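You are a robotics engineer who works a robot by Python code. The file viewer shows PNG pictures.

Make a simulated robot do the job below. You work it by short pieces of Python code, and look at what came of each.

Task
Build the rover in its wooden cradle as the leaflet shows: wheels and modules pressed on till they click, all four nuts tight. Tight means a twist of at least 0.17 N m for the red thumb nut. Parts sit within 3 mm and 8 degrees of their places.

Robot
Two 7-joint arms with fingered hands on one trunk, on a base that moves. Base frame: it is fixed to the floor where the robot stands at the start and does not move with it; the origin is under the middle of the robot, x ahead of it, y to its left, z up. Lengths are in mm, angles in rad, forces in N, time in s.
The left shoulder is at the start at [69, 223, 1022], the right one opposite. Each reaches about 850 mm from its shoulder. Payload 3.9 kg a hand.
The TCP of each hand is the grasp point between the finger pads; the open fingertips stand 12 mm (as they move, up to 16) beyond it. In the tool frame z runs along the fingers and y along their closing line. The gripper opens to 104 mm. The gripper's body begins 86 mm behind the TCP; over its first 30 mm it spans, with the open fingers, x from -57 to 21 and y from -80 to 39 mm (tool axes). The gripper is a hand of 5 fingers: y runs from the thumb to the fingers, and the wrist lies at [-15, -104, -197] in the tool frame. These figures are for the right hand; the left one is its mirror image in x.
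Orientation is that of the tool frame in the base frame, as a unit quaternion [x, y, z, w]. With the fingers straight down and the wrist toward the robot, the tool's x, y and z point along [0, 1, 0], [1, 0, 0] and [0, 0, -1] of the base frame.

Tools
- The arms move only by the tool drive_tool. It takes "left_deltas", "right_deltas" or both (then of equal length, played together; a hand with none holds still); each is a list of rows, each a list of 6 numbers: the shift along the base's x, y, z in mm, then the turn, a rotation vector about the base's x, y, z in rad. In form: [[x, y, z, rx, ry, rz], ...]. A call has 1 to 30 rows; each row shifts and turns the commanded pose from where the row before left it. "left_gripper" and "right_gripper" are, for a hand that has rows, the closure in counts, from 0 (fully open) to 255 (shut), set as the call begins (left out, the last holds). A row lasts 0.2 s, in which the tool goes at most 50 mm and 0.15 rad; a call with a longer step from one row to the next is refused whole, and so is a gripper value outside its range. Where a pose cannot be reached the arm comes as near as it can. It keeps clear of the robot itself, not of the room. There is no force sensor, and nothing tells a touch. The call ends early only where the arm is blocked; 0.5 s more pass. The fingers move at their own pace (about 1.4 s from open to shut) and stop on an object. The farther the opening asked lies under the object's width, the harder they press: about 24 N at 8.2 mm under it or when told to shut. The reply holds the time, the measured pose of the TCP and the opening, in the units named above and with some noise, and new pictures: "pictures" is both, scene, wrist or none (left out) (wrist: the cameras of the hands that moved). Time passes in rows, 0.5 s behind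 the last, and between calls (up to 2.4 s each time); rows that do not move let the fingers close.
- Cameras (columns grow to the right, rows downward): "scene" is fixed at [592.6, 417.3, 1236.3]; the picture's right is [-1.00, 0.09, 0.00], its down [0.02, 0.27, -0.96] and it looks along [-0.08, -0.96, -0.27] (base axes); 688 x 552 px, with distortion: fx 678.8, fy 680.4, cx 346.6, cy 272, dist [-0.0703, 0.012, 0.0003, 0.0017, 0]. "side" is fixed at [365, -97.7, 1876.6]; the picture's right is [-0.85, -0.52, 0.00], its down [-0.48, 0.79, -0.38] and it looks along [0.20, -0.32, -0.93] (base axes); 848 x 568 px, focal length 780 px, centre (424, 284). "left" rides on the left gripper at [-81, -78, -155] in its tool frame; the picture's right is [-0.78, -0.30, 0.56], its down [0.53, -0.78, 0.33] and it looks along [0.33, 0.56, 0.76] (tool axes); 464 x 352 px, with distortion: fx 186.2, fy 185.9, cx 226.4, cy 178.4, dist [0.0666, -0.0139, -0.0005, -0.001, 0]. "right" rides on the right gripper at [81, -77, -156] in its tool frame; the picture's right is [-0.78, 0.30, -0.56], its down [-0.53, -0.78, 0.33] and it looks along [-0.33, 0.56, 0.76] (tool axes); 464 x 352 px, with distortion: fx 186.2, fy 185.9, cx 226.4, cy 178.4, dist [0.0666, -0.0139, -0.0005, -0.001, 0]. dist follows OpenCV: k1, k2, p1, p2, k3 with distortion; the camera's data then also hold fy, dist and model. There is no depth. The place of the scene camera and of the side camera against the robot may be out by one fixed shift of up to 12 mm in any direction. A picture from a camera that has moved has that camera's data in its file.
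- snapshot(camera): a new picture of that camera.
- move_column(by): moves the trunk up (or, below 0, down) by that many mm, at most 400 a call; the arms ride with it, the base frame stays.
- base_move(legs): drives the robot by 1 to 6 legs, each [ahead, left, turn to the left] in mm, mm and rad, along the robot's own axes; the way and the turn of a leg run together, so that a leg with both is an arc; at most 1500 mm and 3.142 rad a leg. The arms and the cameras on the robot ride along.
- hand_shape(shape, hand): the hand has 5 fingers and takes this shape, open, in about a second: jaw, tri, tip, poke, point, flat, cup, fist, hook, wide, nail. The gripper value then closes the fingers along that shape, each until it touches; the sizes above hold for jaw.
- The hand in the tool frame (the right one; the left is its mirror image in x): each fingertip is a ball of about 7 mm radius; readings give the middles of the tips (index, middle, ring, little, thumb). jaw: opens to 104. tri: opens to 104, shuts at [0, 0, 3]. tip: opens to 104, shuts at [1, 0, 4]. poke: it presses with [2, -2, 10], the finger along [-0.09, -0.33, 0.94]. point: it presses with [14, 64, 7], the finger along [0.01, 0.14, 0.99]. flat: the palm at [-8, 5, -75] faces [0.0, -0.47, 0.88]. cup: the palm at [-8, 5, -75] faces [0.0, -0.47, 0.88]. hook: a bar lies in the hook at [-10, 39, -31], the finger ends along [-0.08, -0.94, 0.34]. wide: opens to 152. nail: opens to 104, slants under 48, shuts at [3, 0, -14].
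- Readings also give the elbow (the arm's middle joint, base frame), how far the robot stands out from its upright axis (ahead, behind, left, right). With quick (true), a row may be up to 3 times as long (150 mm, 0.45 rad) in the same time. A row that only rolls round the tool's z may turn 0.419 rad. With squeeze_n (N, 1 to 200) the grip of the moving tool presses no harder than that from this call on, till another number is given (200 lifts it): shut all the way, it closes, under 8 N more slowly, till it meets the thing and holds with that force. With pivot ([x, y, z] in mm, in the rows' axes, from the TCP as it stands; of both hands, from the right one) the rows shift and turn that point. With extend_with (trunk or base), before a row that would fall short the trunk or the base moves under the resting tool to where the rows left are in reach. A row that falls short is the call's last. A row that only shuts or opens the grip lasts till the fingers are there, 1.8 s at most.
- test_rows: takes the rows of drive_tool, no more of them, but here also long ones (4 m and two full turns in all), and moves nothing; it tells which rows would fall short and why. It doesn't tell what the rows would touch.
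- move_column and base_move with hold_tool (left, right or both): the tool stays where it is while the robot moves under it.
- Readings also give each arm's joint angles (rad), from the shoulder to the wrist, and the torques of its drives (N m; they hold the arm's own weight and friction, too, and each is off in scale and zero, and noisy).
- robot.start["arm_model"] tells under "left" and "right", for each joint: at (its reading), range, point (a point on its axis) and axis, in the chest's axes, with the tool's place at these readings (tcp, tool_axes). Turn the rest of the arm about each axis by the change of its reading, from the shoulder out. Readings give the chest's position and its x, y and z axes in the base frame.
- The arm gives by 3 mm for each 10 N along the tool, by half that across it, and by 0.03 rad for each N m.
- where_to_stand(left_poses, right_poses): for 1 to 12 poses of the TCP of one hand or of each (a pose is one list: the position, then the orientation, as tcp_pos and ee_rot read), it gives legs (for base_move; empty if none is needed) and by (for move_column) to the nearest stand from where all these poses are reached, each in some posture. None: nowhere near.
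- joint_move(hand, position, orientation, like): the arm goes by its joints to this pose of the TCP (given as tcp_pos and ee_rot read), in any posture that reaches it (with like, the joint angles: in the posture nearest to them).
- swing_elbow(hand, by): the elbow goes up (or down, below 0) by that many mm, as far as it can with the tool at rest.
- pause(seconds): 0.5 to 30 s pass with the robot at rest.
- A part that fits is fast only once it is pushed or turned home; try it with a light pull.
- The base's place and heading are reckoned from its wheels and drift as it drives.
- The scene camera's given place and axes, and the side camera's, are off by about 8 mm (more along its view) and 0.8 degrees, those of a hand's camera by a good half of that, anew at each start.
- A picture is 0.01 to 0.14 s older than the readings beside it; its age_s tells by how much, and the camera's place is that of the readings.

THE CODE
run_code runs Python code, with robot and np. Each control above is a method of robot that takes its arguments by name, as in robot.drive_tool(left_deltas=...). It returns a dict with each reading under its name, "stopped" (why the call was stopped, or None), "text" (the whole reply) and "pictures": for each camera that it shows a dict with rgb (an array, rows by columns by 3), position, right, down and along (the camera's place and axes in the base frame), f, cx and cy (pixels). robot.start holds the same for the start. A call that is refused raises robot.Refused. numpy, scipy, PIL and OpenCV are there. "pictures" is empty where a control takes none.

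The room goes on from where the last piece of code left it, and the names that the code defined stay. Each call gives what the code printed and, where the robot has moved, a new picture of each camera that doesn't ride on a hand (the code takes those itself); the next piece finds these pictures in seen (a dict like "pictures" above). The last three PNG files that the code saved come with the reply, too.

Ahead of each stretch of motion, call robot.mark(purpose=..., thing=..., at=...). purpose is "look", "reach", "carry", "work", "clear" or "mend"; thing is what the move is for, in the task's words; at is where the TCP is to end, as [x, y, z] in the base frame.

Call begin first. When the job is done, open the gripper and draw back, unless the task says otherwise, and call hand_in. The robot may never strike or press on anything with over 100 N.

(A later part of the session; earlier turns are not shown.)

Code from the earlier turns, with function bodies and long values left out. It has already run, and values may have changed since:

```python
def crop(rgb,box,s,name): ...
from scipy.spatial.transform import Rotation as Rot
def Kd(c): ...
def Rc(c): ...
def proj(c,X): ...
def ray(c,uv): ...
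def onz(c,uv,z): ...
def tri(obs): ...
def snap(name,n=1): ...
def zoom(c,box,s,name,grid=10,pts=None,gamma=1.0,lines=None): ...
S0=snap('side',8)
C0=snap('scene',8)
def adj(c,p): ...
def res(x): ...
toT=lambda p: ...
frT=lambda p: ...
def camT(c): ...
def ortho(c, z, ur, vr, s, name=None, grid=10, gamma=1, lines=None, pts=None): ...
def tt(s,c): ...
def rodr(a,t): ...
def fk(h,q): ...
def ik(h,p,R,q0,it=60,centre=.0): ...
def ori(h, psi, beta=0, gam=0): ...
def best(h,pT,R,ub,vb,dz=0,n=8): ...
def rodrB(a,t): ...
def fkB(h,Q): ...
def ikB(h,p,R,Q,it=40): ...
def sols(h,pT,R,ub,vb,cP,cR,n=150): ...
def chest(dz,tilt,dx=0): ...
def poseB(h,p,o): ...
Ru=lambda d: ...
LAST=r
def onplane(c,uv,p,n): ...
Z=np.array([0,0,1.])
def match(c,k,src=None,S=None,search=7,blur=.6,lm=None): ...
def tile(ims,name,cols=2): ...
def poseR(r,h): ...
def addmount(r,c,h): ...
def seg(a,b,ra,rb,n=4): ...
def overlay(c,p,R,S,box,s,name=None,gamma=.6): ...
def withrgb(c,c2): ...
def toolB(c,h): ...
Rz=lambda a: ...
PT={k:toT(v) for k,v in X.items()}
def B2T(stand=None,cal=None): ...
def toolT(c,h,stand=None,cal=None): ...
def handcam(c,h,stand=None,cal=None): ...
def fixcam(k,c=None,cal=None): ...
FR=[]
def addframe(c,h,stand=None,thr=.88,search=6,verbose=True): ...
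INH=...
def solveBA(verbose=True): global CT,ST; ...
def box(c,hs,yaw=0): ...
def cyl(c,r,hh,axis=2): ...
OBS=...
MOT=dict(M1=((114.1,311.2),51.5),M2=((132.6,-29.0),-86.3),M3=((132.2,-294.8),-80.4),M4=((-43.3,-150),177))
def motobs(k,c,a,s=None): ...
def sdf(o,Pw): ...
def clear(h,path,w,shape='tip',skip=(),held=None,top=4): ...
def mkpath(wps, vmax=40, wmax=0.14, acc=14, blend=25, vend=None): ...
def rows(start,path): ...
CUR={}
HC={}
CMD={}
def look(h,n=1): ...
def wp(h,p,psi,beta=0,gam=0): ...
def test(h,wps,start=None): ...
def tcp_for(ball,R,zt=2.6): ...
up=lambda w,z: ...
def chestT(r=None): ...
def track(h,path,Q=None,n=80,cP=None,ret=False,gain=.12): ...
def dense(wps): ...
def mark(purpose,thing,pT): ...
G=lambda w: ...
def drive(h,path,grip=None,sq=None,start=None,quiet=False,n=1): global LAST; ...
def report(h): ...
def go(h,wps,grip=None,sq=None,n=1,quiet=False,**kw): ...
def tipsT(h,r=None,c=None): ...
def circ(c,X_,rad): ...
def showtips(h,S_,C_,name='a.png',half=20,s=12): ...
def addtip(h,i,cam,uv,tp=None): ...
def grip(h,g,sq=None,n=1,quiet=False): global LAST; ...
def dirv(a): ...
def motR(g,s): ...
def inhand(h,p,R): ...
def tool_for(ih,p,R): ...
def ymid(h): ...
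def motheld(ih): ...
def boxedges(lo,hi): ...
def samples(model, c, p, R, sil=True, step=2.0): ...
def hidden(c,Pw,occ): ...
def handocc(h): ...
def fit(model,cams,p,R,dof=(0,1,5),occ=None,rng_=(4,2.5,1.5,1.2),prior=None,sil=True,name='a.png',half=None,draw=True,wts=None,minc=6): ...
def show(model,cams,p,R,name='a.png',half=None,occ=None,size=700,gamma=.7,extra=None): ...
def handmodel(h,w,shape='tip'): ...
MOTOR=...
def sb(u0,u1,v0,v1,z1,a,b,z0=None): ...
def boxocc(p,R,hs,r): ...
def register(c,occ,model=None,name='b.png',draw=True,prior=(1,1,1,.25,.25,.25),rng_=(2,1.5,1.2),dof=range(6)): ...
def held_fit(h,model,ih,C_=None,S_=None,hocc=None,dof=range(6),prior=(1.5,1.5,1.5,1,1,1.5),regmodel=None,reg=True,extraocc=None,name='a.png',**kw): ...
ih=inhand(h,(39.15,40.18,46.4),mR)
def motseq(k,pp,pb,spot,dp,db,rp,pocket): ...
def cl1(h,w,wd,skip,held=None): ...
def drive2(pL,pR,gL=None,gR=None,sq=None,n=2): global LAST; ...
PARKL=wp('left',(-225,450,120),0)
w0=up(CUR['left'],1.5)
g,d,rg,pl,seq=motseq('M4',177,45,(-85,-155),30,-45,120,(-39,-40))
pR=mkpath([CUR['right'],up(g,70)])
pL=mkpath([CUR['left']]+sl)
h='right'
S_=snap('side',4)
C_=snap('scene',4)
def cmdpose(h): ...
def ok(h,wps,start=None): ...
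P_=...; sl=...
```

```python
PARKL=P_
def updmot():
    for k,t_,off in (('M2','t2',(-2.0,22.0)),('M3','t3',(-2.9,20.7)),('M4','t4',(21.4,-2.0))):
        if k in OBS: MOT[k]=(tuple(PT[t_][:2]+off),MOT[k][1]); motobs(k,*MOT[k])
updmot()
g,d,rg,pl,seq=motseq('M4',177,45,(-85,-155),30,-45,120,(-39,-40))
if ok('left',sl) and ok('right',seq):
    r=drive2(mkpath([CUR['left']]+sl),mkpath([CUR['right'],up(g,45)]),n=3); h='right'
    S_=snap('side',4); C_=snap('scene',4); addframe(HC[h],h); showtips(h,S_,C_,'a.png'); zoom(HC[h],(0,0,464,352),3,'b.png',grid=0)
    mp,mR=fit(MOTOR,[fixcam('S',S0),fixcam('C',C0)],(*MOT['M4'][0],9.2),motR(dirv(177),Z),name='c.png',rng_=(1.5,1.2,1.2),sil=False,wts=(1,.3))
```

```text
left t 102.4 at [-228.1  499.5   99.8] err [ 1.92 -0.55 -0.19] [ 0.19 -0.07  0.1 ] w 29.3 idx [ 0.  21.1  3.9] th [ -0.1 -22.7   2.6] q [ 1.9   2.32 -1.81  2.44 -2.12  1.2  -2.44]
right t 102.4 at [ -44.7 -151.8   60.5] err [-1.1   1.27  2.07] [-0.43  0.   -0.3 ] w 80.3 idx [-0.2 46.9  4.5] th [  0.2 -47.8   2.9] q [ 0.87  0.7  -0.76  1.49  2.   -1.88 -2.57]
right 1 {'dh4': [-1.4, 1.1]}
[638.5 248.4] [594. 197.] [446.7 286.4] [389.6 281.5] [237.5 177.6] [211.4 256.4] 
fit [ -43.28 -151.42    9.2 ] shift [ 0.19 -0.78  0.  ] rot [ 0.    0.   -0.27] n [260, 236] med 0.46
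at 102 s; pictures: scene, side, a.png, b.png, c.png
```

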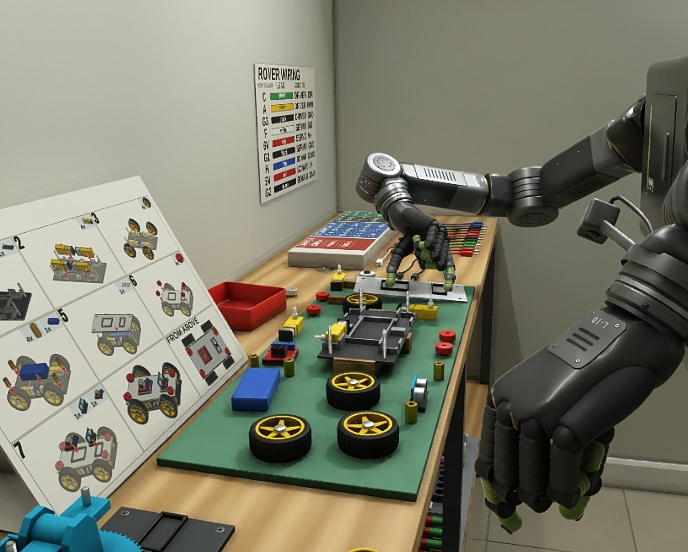

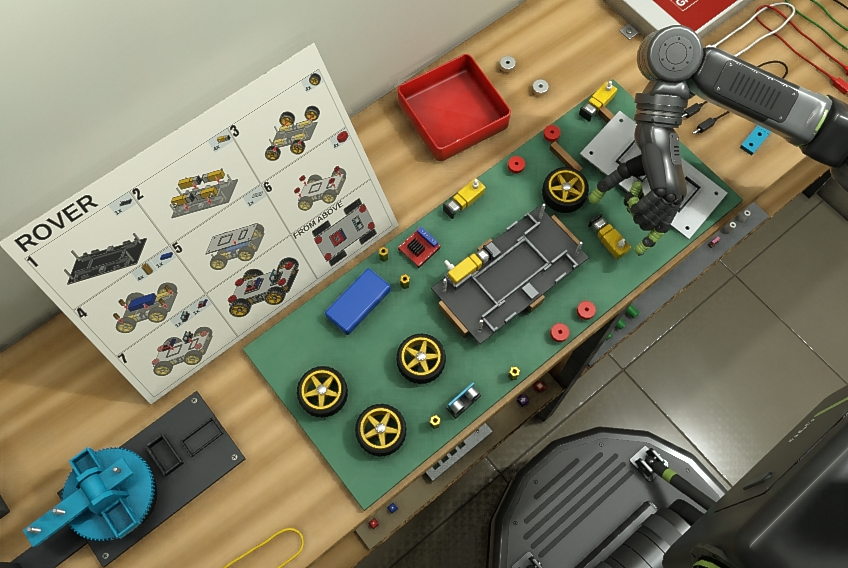

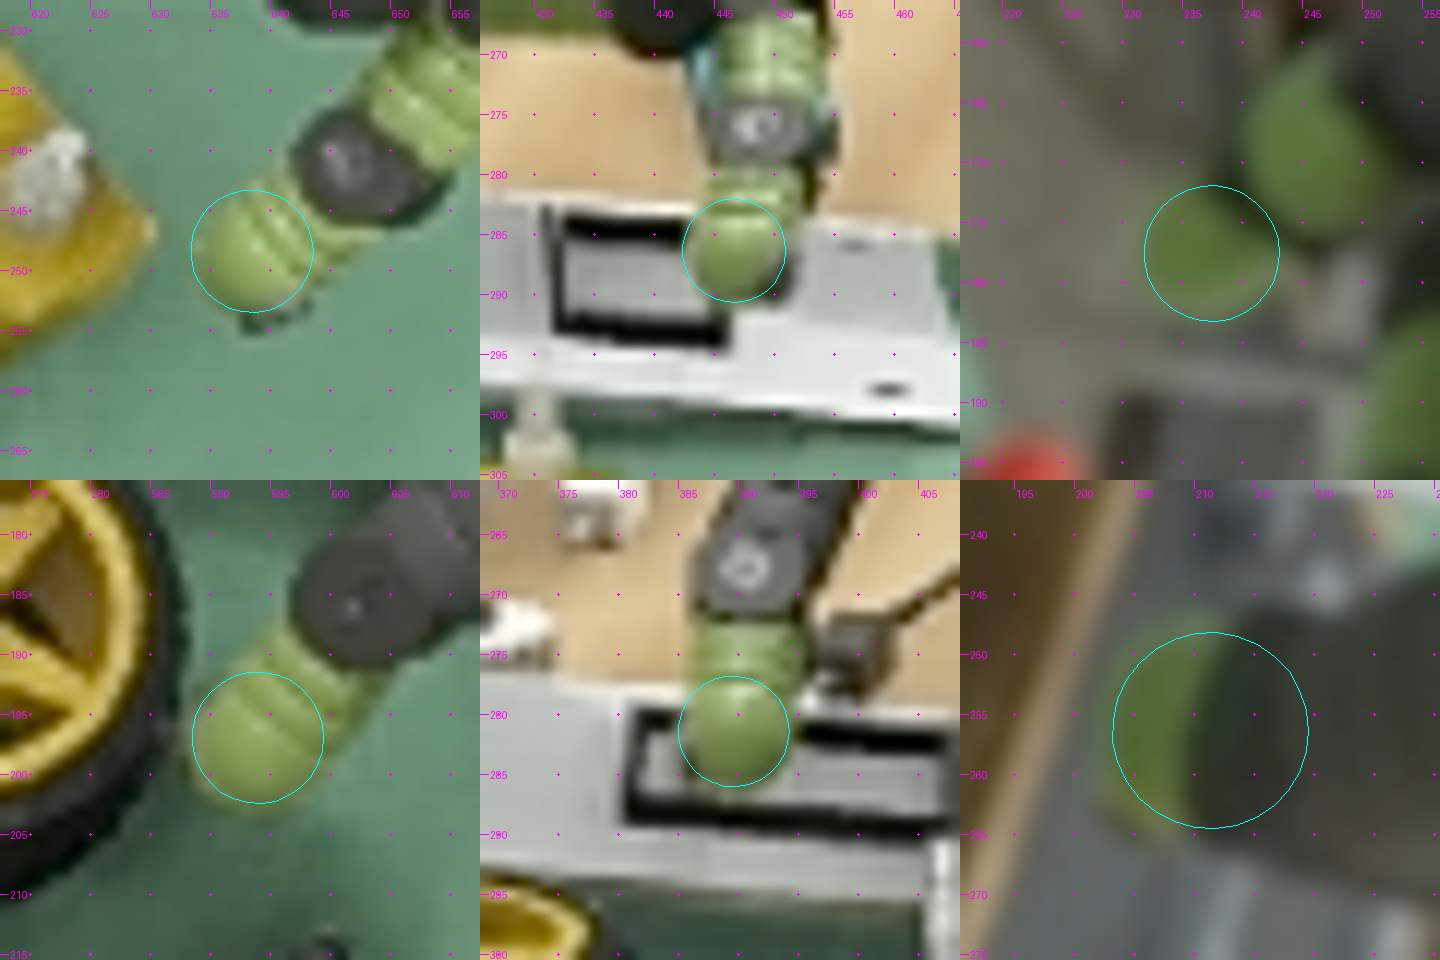

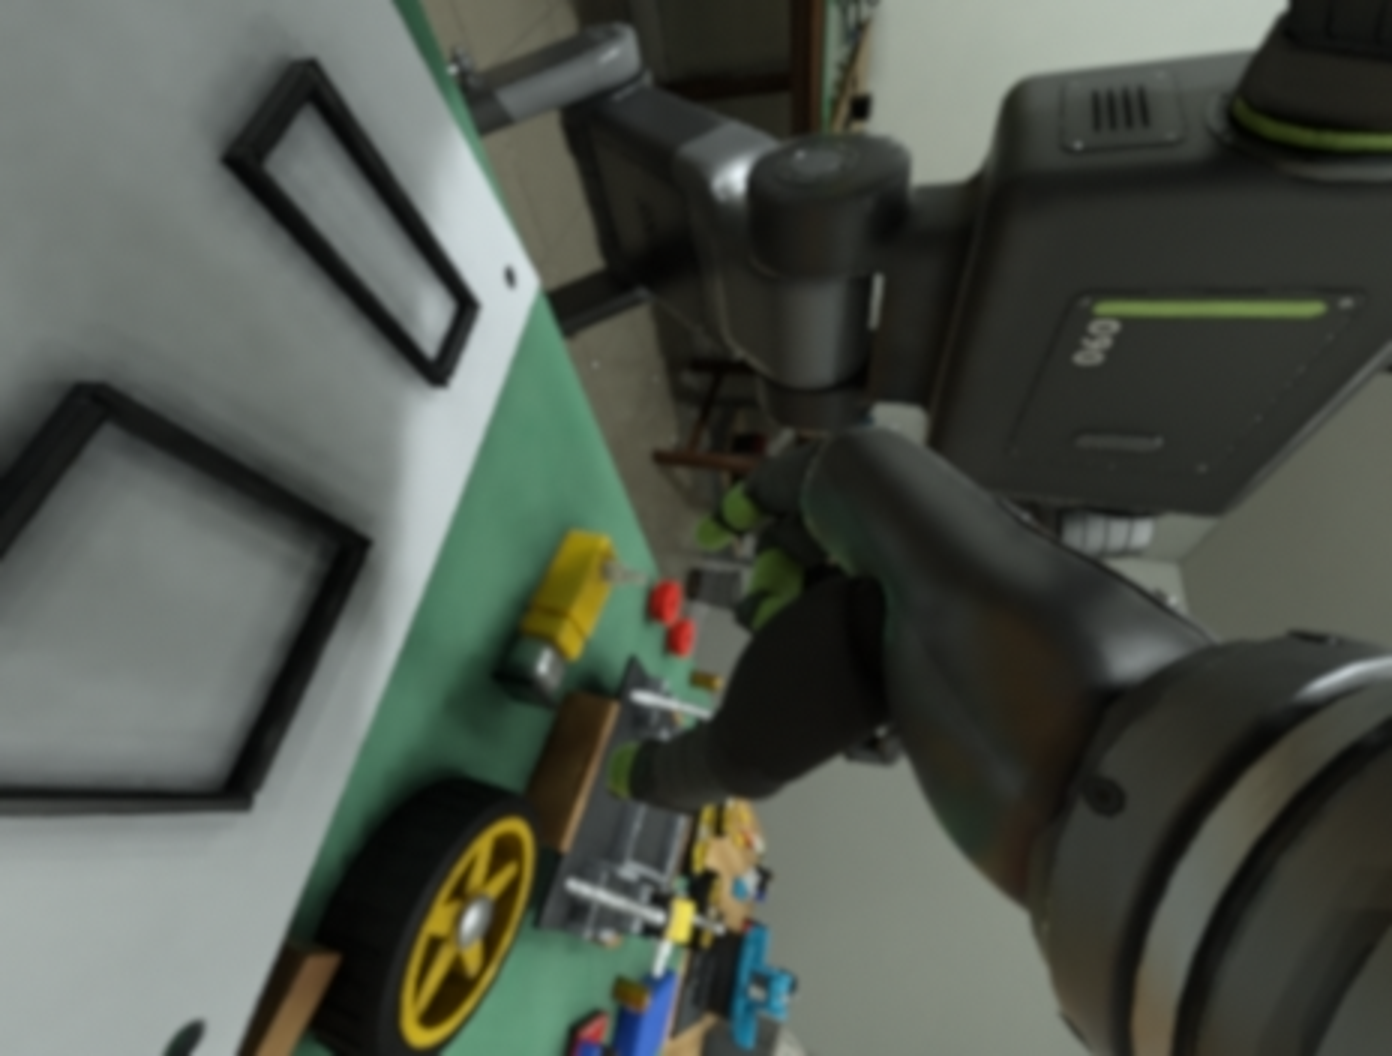

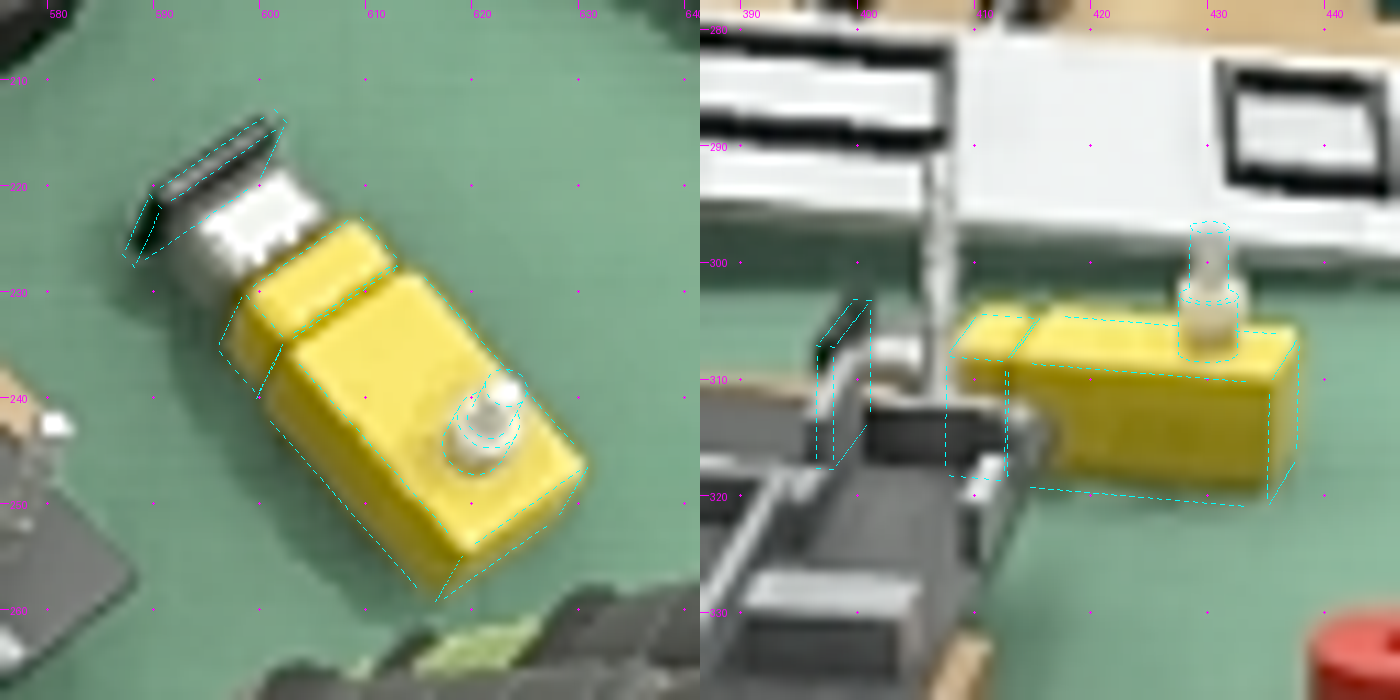

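```python
FR.pop()
addtip(h,0,'S',(638.9,248.6)); addtip(h,0,'C',(447.2,286.6)); addtip(h,4,'S',(593.9,197.5)); addtip(h,4,'C',(389.9,281.8))
def pick_roll(h,k,c,ang,psi,beta,spot,dpsi,dbeta,zs=0.,lift=60,zb=11.5):
    global ih
    Rg=ori(h,psi,beta); g=tcp_for((*c,zb),Rg,3.5)
    go(h,[g],acc=10)
    grip(h,255,sq=15)
    ih=inhand(h,(*c,9.3),motR(dirv(ang),Z)); ih[0][1]=ymid(h)
    for x in (k,k+'s'): OBS.pop(x,None)
    Rm=ori(h,dpsi,dbeta)@(Rg.T@motR(dirv(ang),Z)); ga=np.degrees(np.arctan2(Rm[1,0],Rm[0,0])); sa=np.degrees(np.arctan2(Rm[1,2],Rm[0,2]))
    d=tool_for(ih,(*spot,zs+11+1.0),motR(dirv(ga),dirv(sa))); print('g,s',ga,sa)
    seq=[up(CUR[h],lift),up(d,lift-10),d]; pa=mkpath([CUR[h]]+seq,vend=4); print(clear(h,pa[1:],61,held=motheld(ih),top=5))
    if not ok(h,seq): return None
    mark('carry','motor',d[0]); drive(h,pa,n=2); return ga,sa
res_=pick_roll(h,'M4',(-43.3,-151.1),176.8,176.8,45,(-85,-155),30,-45,lift=45)
S_=snap('side',3); C_=snap('scene',3)
mp,mR=held_fit(h,MOTOR,ih,C_,S_,reg=False); print(mR.round(3))
```

```text
right t 103.6 at [ -43.2 -152.7   13.1] err [ 0.24  0.92 -0.9 ] [ 0.16  0.07 -0.13] w 80.3 idx [-0.2 46.9  4.5] th [  0.2 -47.8   2.9] q [ 0.81  0.68 -0.78  1.41  1.92 -1.86 -2.69]
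right t 105.2 at [ -43.  -152.4   12.8] err [ 0.41  1.19 -1.14] [ 0.05  0.05 -0.06] w 61.6 idx [ 0.9 39.5  3.5] th [ -0.1 -36.    3.2] q [ 0.81  0.68 -0.78  1.41  1.93 -1.86 -2.69]
g,s 29.999999999999996 -60.00000000000001
[(1.0, 'mat', 'held', 23), (8.8, 'deck', 'curl', 23), (9.0, 'table', 'held', 23), (19.7, 'deckf', 'palm', 23), (24.0, 'w4', 'tip', 0)]
right t 110.6 at [ -85.4 -160.1   14.1] err [-0.36 -1.    0.81] [ 0.01 -0.54  0.1 ] w 61.7 idx [ 0.9 39.5  3.5] th [  0.4 -36.3   3.5] q [ 0.61  1.2  -1.    1.95  1.98 -0.64 -0.07]
pred [ -85.36 -155.99   12.81]
fit [ -85.16 -156.72   12.38] shift [ 0.19 -0.73 -0.43] rot [ 0.74  0.2  -0.5 ] n [188, 166, 195] med 0.74
[[ 0.87 -0.01  0.49]
 [ 0.49 -0.01 -0.87]
 [ 0.01  1.   -0.01]]
at 111 s; pictures: scene, side, a.png
```

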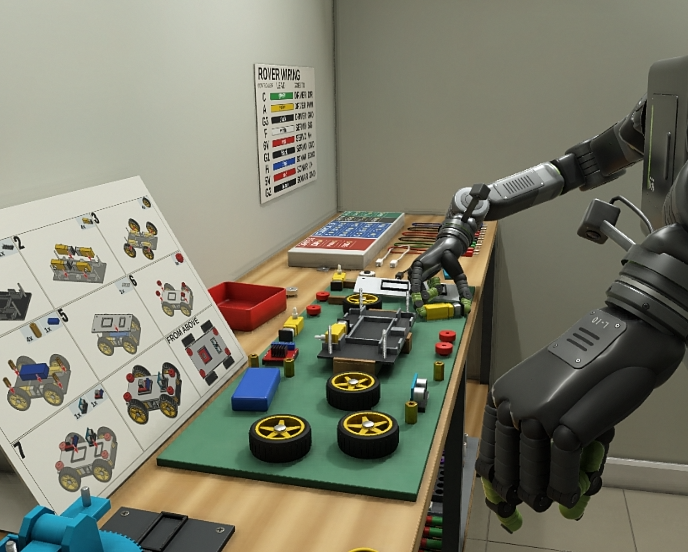

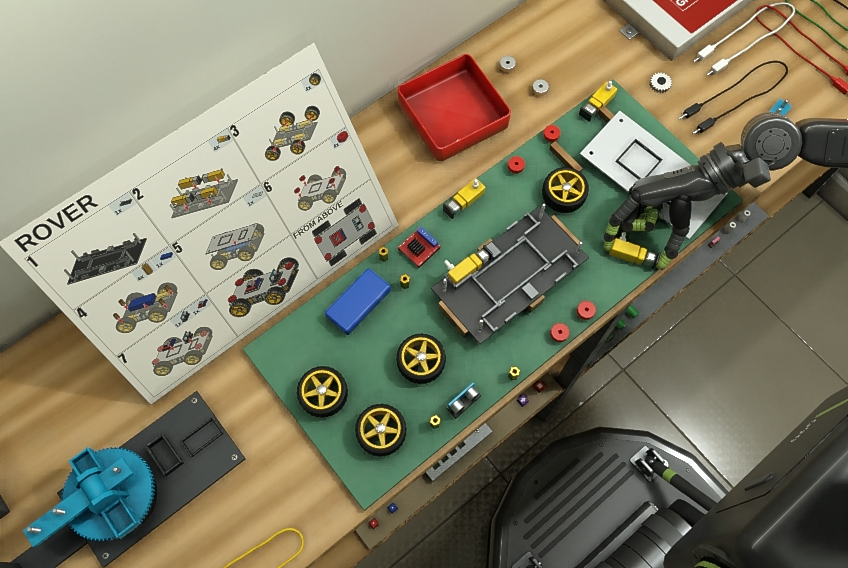

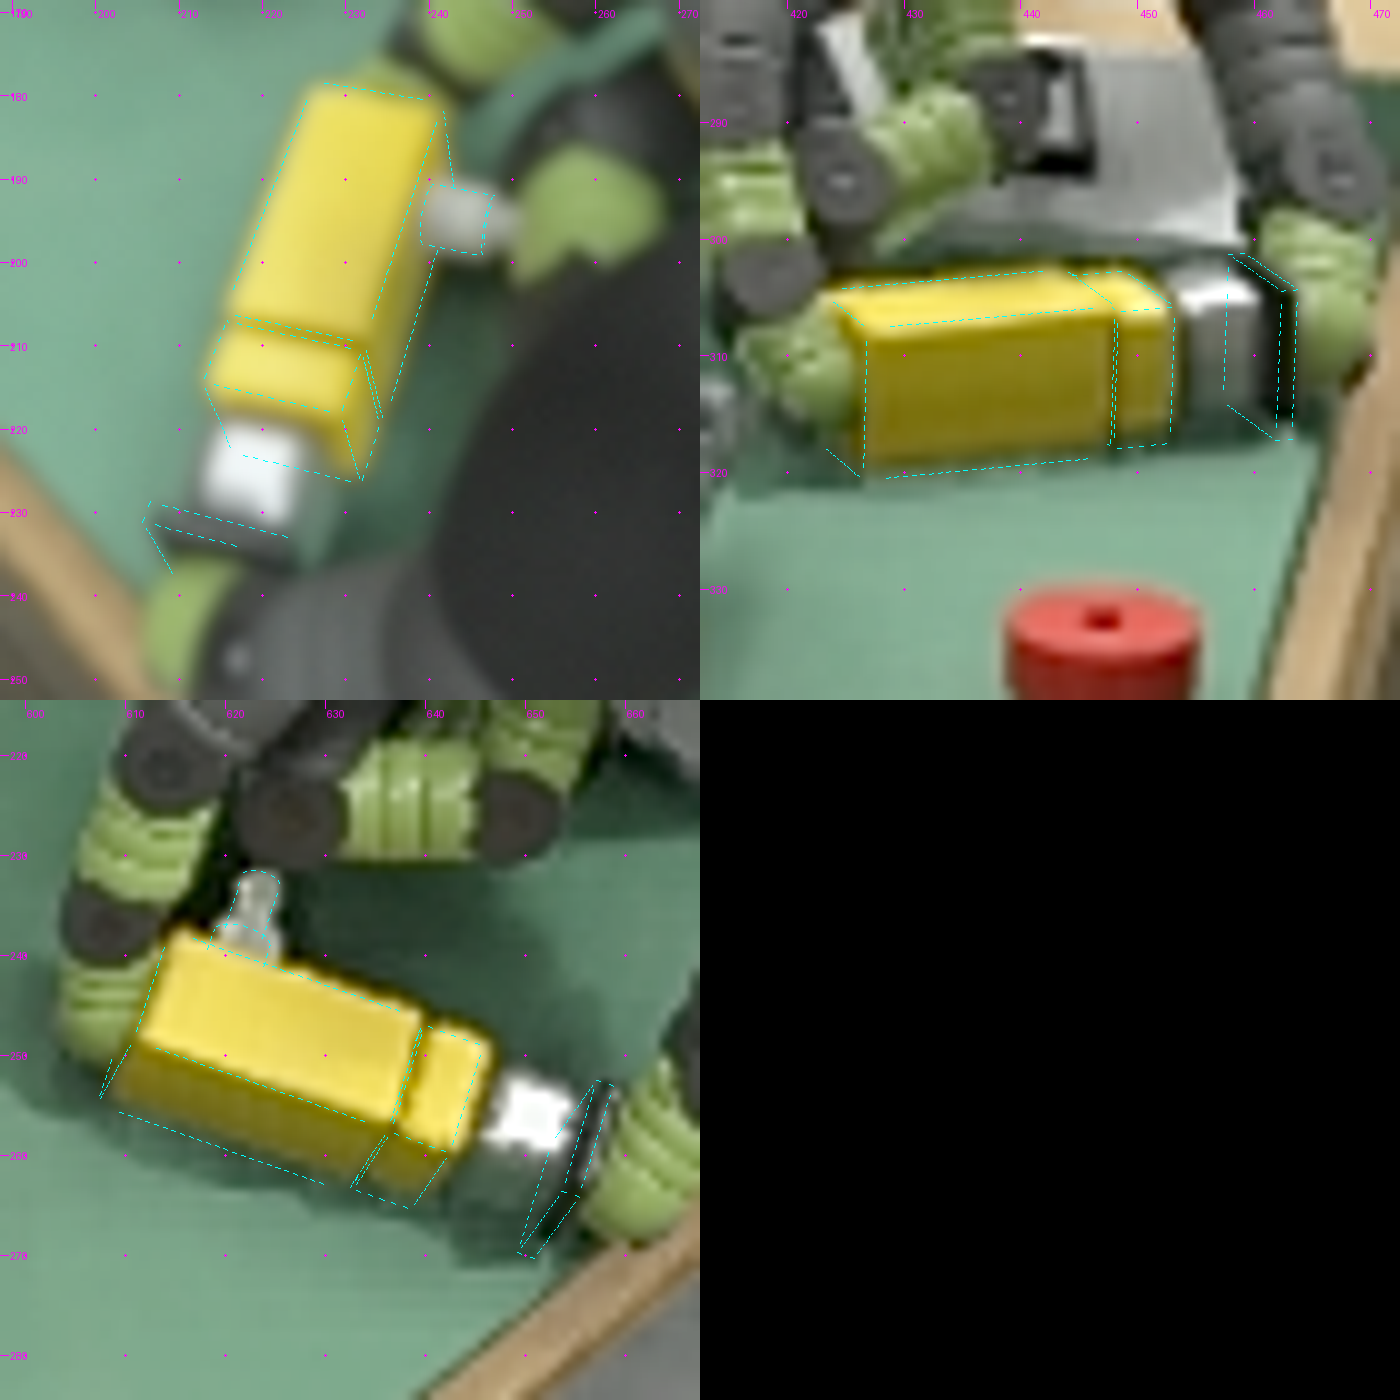

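```python
def release_hover(h,mp,ga,sa,rpsi,gap=1.2):
    w0=up(CUR[h],-gap); rg=tcp_for((mp[0],mp[1],11.1+6.3),ori(h,rpsi),3.7)
    seq=[up(w0,40),up(rg,36)]; pa=[w0,w0,w0]+mkpath([w0]+seq); motobs('Mx',(mp[0],mp[1],11.1),ga,sa)
    print(len(pa),clear(h,pa[3:],76,top=4))
    if not ok(h,seq+[rg]): return
    mark('reach','motor',rg[0]); drive(h,pa,grip=G(76),n=3)
    S_=snap('side',3); C_=snap('scene',3)
    p,R=fit(MOTOR,[handcam(HC[h],h),fixcam('C',C_),fixcam('S',S_)],(mp[0],mp[1],11.1),motR(dirv(ga),dirv(sa)),dof=(0,1,2,5),occ=handocc(h),rng_=(2,1.5,1.2,1.2),sil=False,prior=(2,2,1,1,1,3))
    print(np.degrees(np.arctan2(R[1,0],R[0,0]))); return p,R
mp,mR=release_hover(h,mp,29.5,-60.5,119.5)
```

```text
19 [(3.4, 'Mx', 'tip', 0), (14.5, 'Mxs', 'tip', 0), (17.2, 'mat', 'tip', 0), (19.9, 'deck', 'curl', 0)]
right t 114.8 at [ -84.8 -156.2   55.1] err [ 0.34  0.55 -2.  ] [-0.2   0.12 -0.18] w 78.3 idx [-0.3 45.1  3.4] th [ -0.9 -46.2   3.5] q [ 1.    0.87 -1.01  1.87  1.83 -1.51 -1.18]
fit [ -85.42 -158.16   12.02] shift [-0.26 -1.43  0.92] rot [ 0.    0.   -0.14] n [226, 180, 104] med 0.84
29.355957846135606
at 115 s; pictures: scene, side, a.png
```

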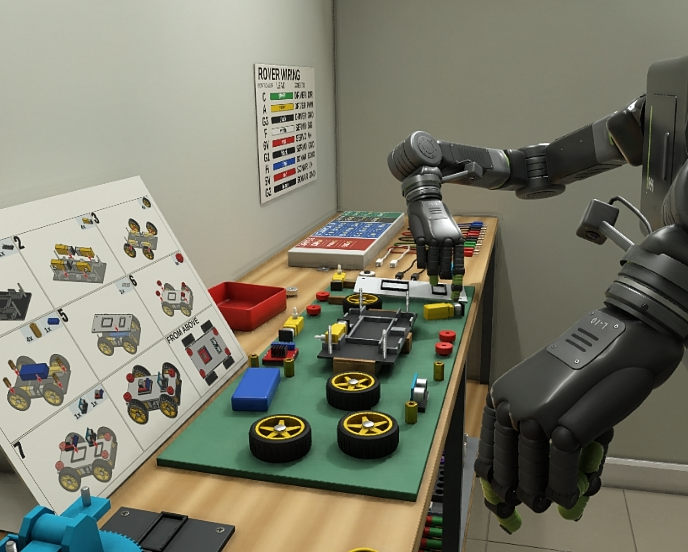

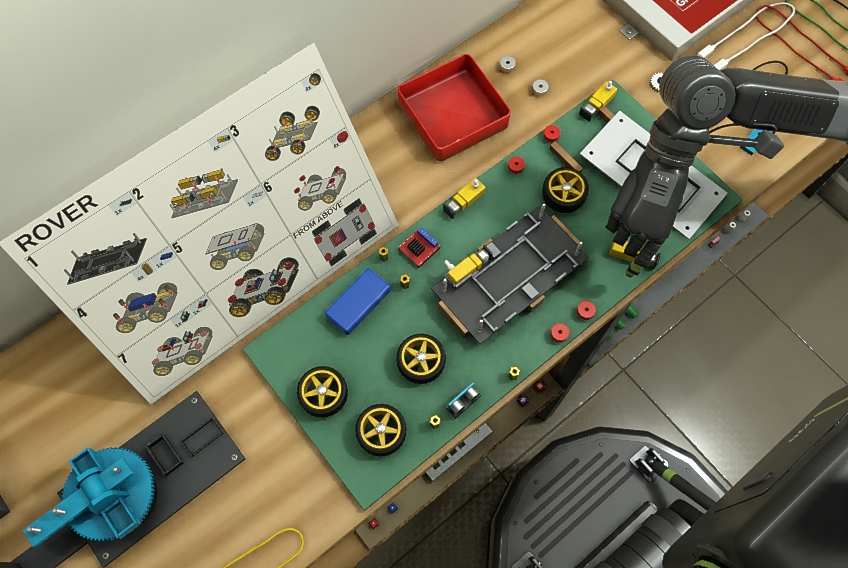

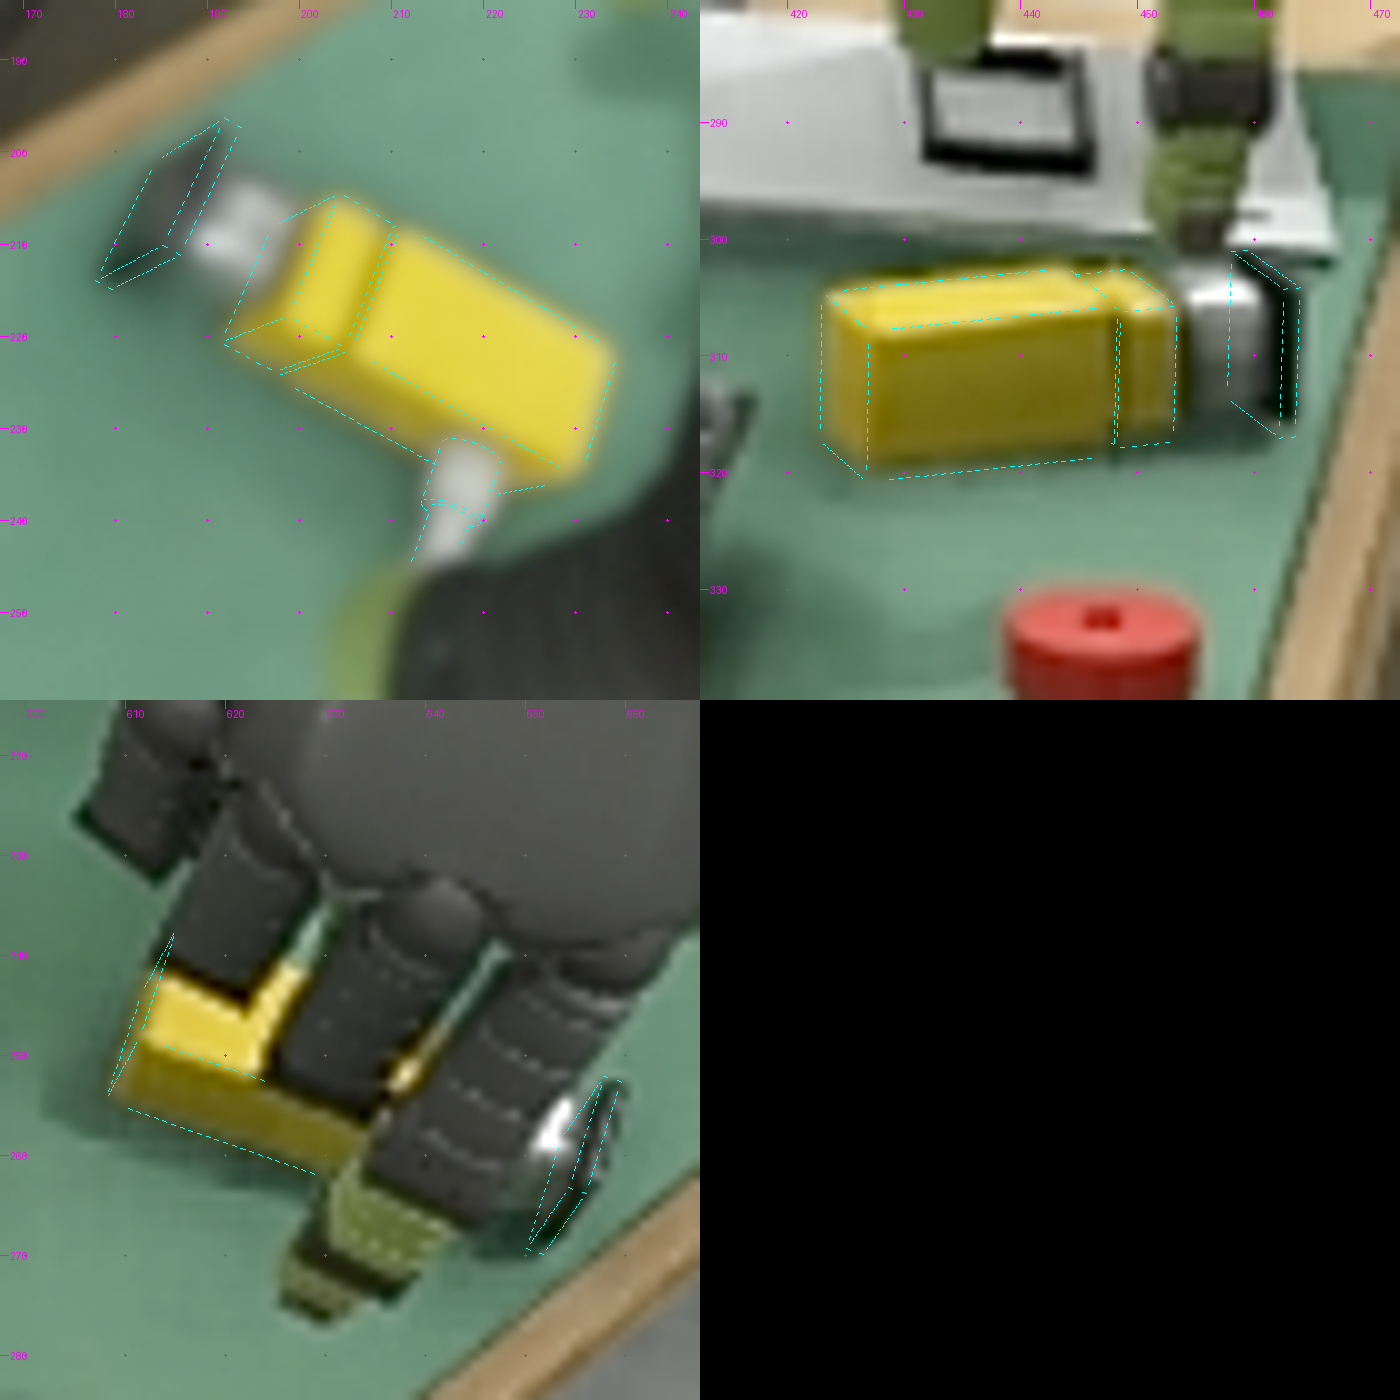

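```python
def regrasp_hover(h,mp,mR,rpsi,pocket,ga,sa,via=None,z0=11.5):
    global ih
    sx=1.2 if h=='right' else -1.2; R=ori(h,rpsi)
    rg=(np.array([mp[0],mp[1],z0+6.3])-R@[sx,0,3.7],R)
    go(h,[rg],grip=G(32),acc=10); grip(h,255,sq=20,n=2)
    OBS.pop('Mx',None); OBS.pop('Mxs',None)
    ih=inhand(h,(mp[0],mp[1],z0),mR); ih[0][1]=ymid(h)+.6; print('ih',ih[0])
    hov=tool_for(ih,(*pocket,36+17),motR(dirv(ga),dirv(sa)))
    seq=[up(CUR[h],85)]+(via or [])+[up(hov,38),hov]
    pa=mkpath([CUR[h]]+seq); print(len(pa),clear(h,pa[2:],14,held=motheld(ih),top=4))
    if not ok(h,seq+[up(hov,-17)]): return
    mark('carry','motor',hov[0]-[0,0,17]); drive(h,pa,n=4)
    global S_,C_
    S_=snap('side',3); C_=snap('scene',3)
    p,R=held_fit(h,MOTOR,ih,C_,S_,hocc=((33,11,9),9),extraocc=motocc(),prior=(2,2,2,2,2,3),rng_=(2.5,2,1.5,1.2,1.2)); print(R.round(3)); return p,R
def motocc(): return np.vstack([boxocc(o[1],o[3],o[2],9) for k,o in OBS.items() if k in('Mfl','Mfr','Mnl','Mnr')])
mp,mR=regrasp_hover(h,mp,mR,119.4,(-39.3,-40.2),-90,180)
```

```text
right t 116.1 at [ -84.2 -159.1   20.5] err [ 0.21 -1.54 -1.04] [-0.32  0.15 -0.11] w 30.9 idx [ 0.4 19.9  3.8] th [  0.  -22.8   2.9] q [ 0.94  0.86 -1.03  1.83  1.78 -1.46 -1.23]
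right t 117.7 at [ -84.1 -159.3   20.8] err [ 0.3  -1.73 -0.75] [-0.34  0.11 -0.13] w 12.4 idx [ 3.4 13.2  3.6] th [ -0.2 -13.9   3.1] q [ 0.94  0.86 -1.03  1.83  1.78 -1.46 -1.23]
ih [0.57 0.6  9.25]
21 [(5.7, 'hwD', 'held', 18), (9.0, 'chassis', 'held', 18), (12.2, 'studD', 'held', 17), (14.5, 'cradleA', 'held', 18)]
right t 122.3 at [-42.1 -39.9  63.9] err [-2.24  0.87  1.62] [-0.31 -0.51  0.22] w 11.6 idx [ 0.4 13.6  4. ] th [  2.7 -13.6   3. ] q [ 1.03  0.45 -1.23  2.19  0.5  -1.84  1.37]
pred [-41.46 -39.37  54.62]
fit [-0.22 -0.39 -0.37] shift [-0.22 -0.39 -0.37] rot [ 0.03 -0.08 -0.12] n [520] med 0.87
fit [-40.41 -37.84  53.3 ] shift [ 1.05  1.54 -1.32] rot [ 0.77  1.47 -7.15] n [140, 171, 133] med 0.69
[[-0.12  0.02 -0.99]
 [-0.99 -0.01  0.12]
 [-0.01  1.    0.02]]
at 122 s; pictures: scene, side, a.png
```

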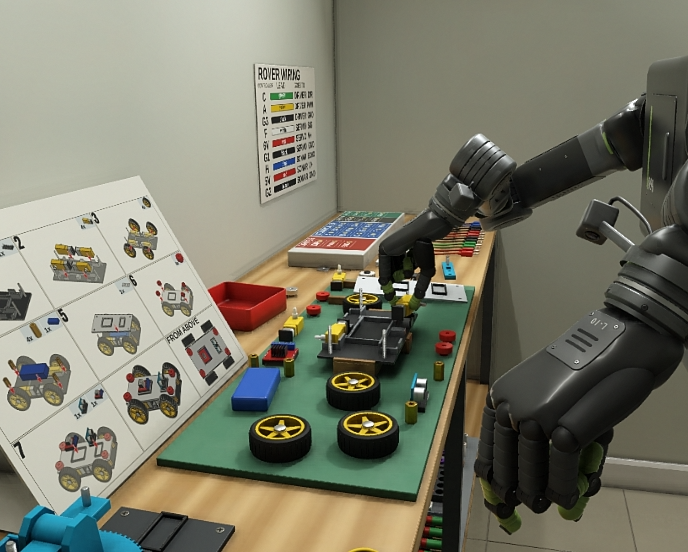

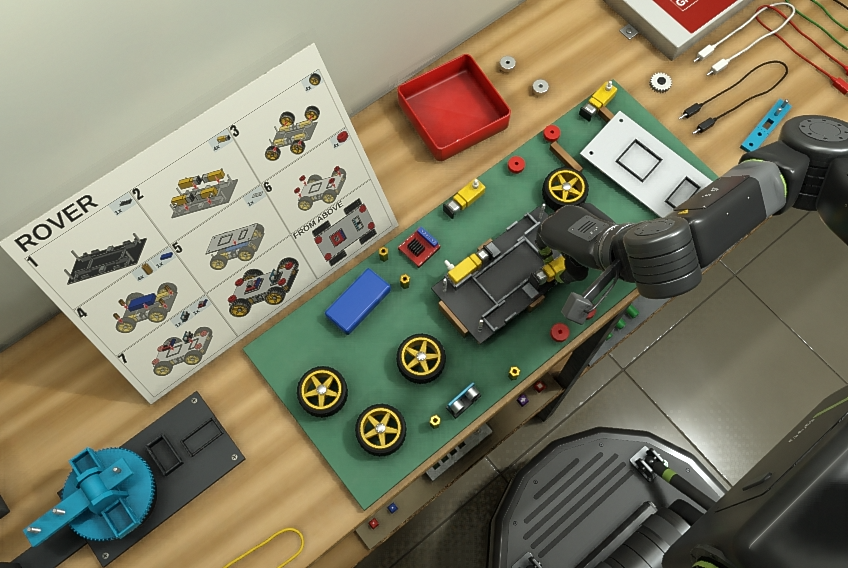

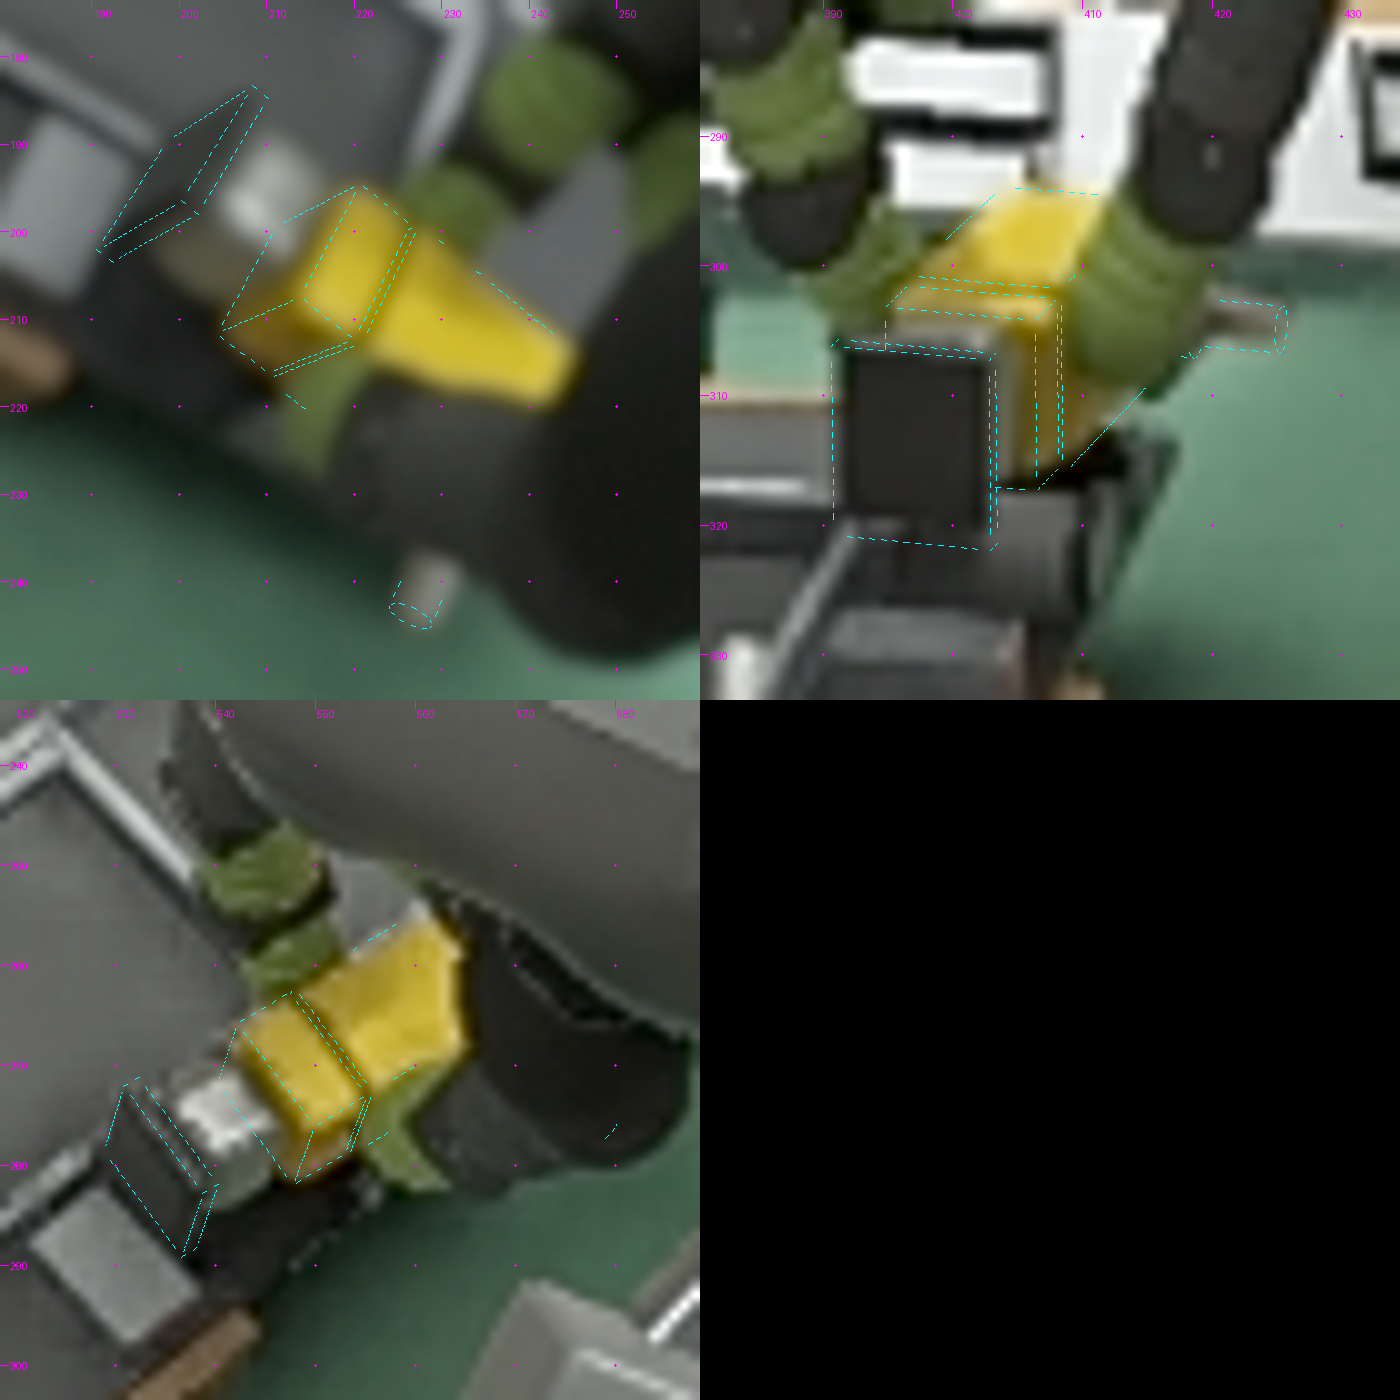

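```python
def mot_adjust(h,mp,mR,pocket,ga,sa,z,pre=1.5):
    global ih,S_,C_
    ih=inhand(h,mp,mR); Rt=motR(dirv(ga),dirv(sa)); e=Rot.from_matrix(Rt@mR.T).as_rotvec(); e[:2]*=.6
    t=tool_for(ih,(*pocket,z),Rot.from_rotvec(e).as_matrix()@mR)
    pa=mkpath([CUR[h],up(t,min(4,max(CUR[h][0][2]-t[0][2],0))),t],acc=6,blend=2) if CUR[h][0][2]-t[0][2]>4 else mkpath([CUR[h],t],acc=6)
    drive(h,pa,n=4); S_=snap('side',3); C_=snap('scene',3)
    p,R=held_fit(h,MOTOR,ih,C_,S_,hocc=((33,11,9),9),extraocc=motocc(),prior=(2,2,2,2,2,3),rng_=(2.5,2,1.5,1.2,1.2)); print('off deg',np.degrees(Rot.from_matrix(R@Rt.T).as_rotvec()).round(1)); return p,R
mp,mR=mot_adjust(h,mp,mR,(-39.6,-40.2),-90,180,46.5)
```

```text
right t 123.7 at [-41.3 -40.4  57.5] err [-0.17  2.06  0.48] [-0.08  0.28 -0.25] w 11.7 idx [ 0.4 13.6  4. ] th [ -1.3 -14.1   1.2] q [ 1.02  0.51 -1.23  2.2   0.51 -1.74  1.27]
pred [-39.81 -38.16  46.97]
fit [ 0.38  1.12 -0.99] shift [ 0.38  1.12 -0.99] rot [-0.13 -0.04 -0.22] n [489] med 0.88
fit [-41.31 -38.48  45.39] shift [-1.49 -0.32 -1.58] rot [-0.04 -4.65 -4.89] n [113, 123, 107] med 0.72
off deg [ 0.1 -4.  -5.1]
at 124 s; pictures: scene, side, a.png
```

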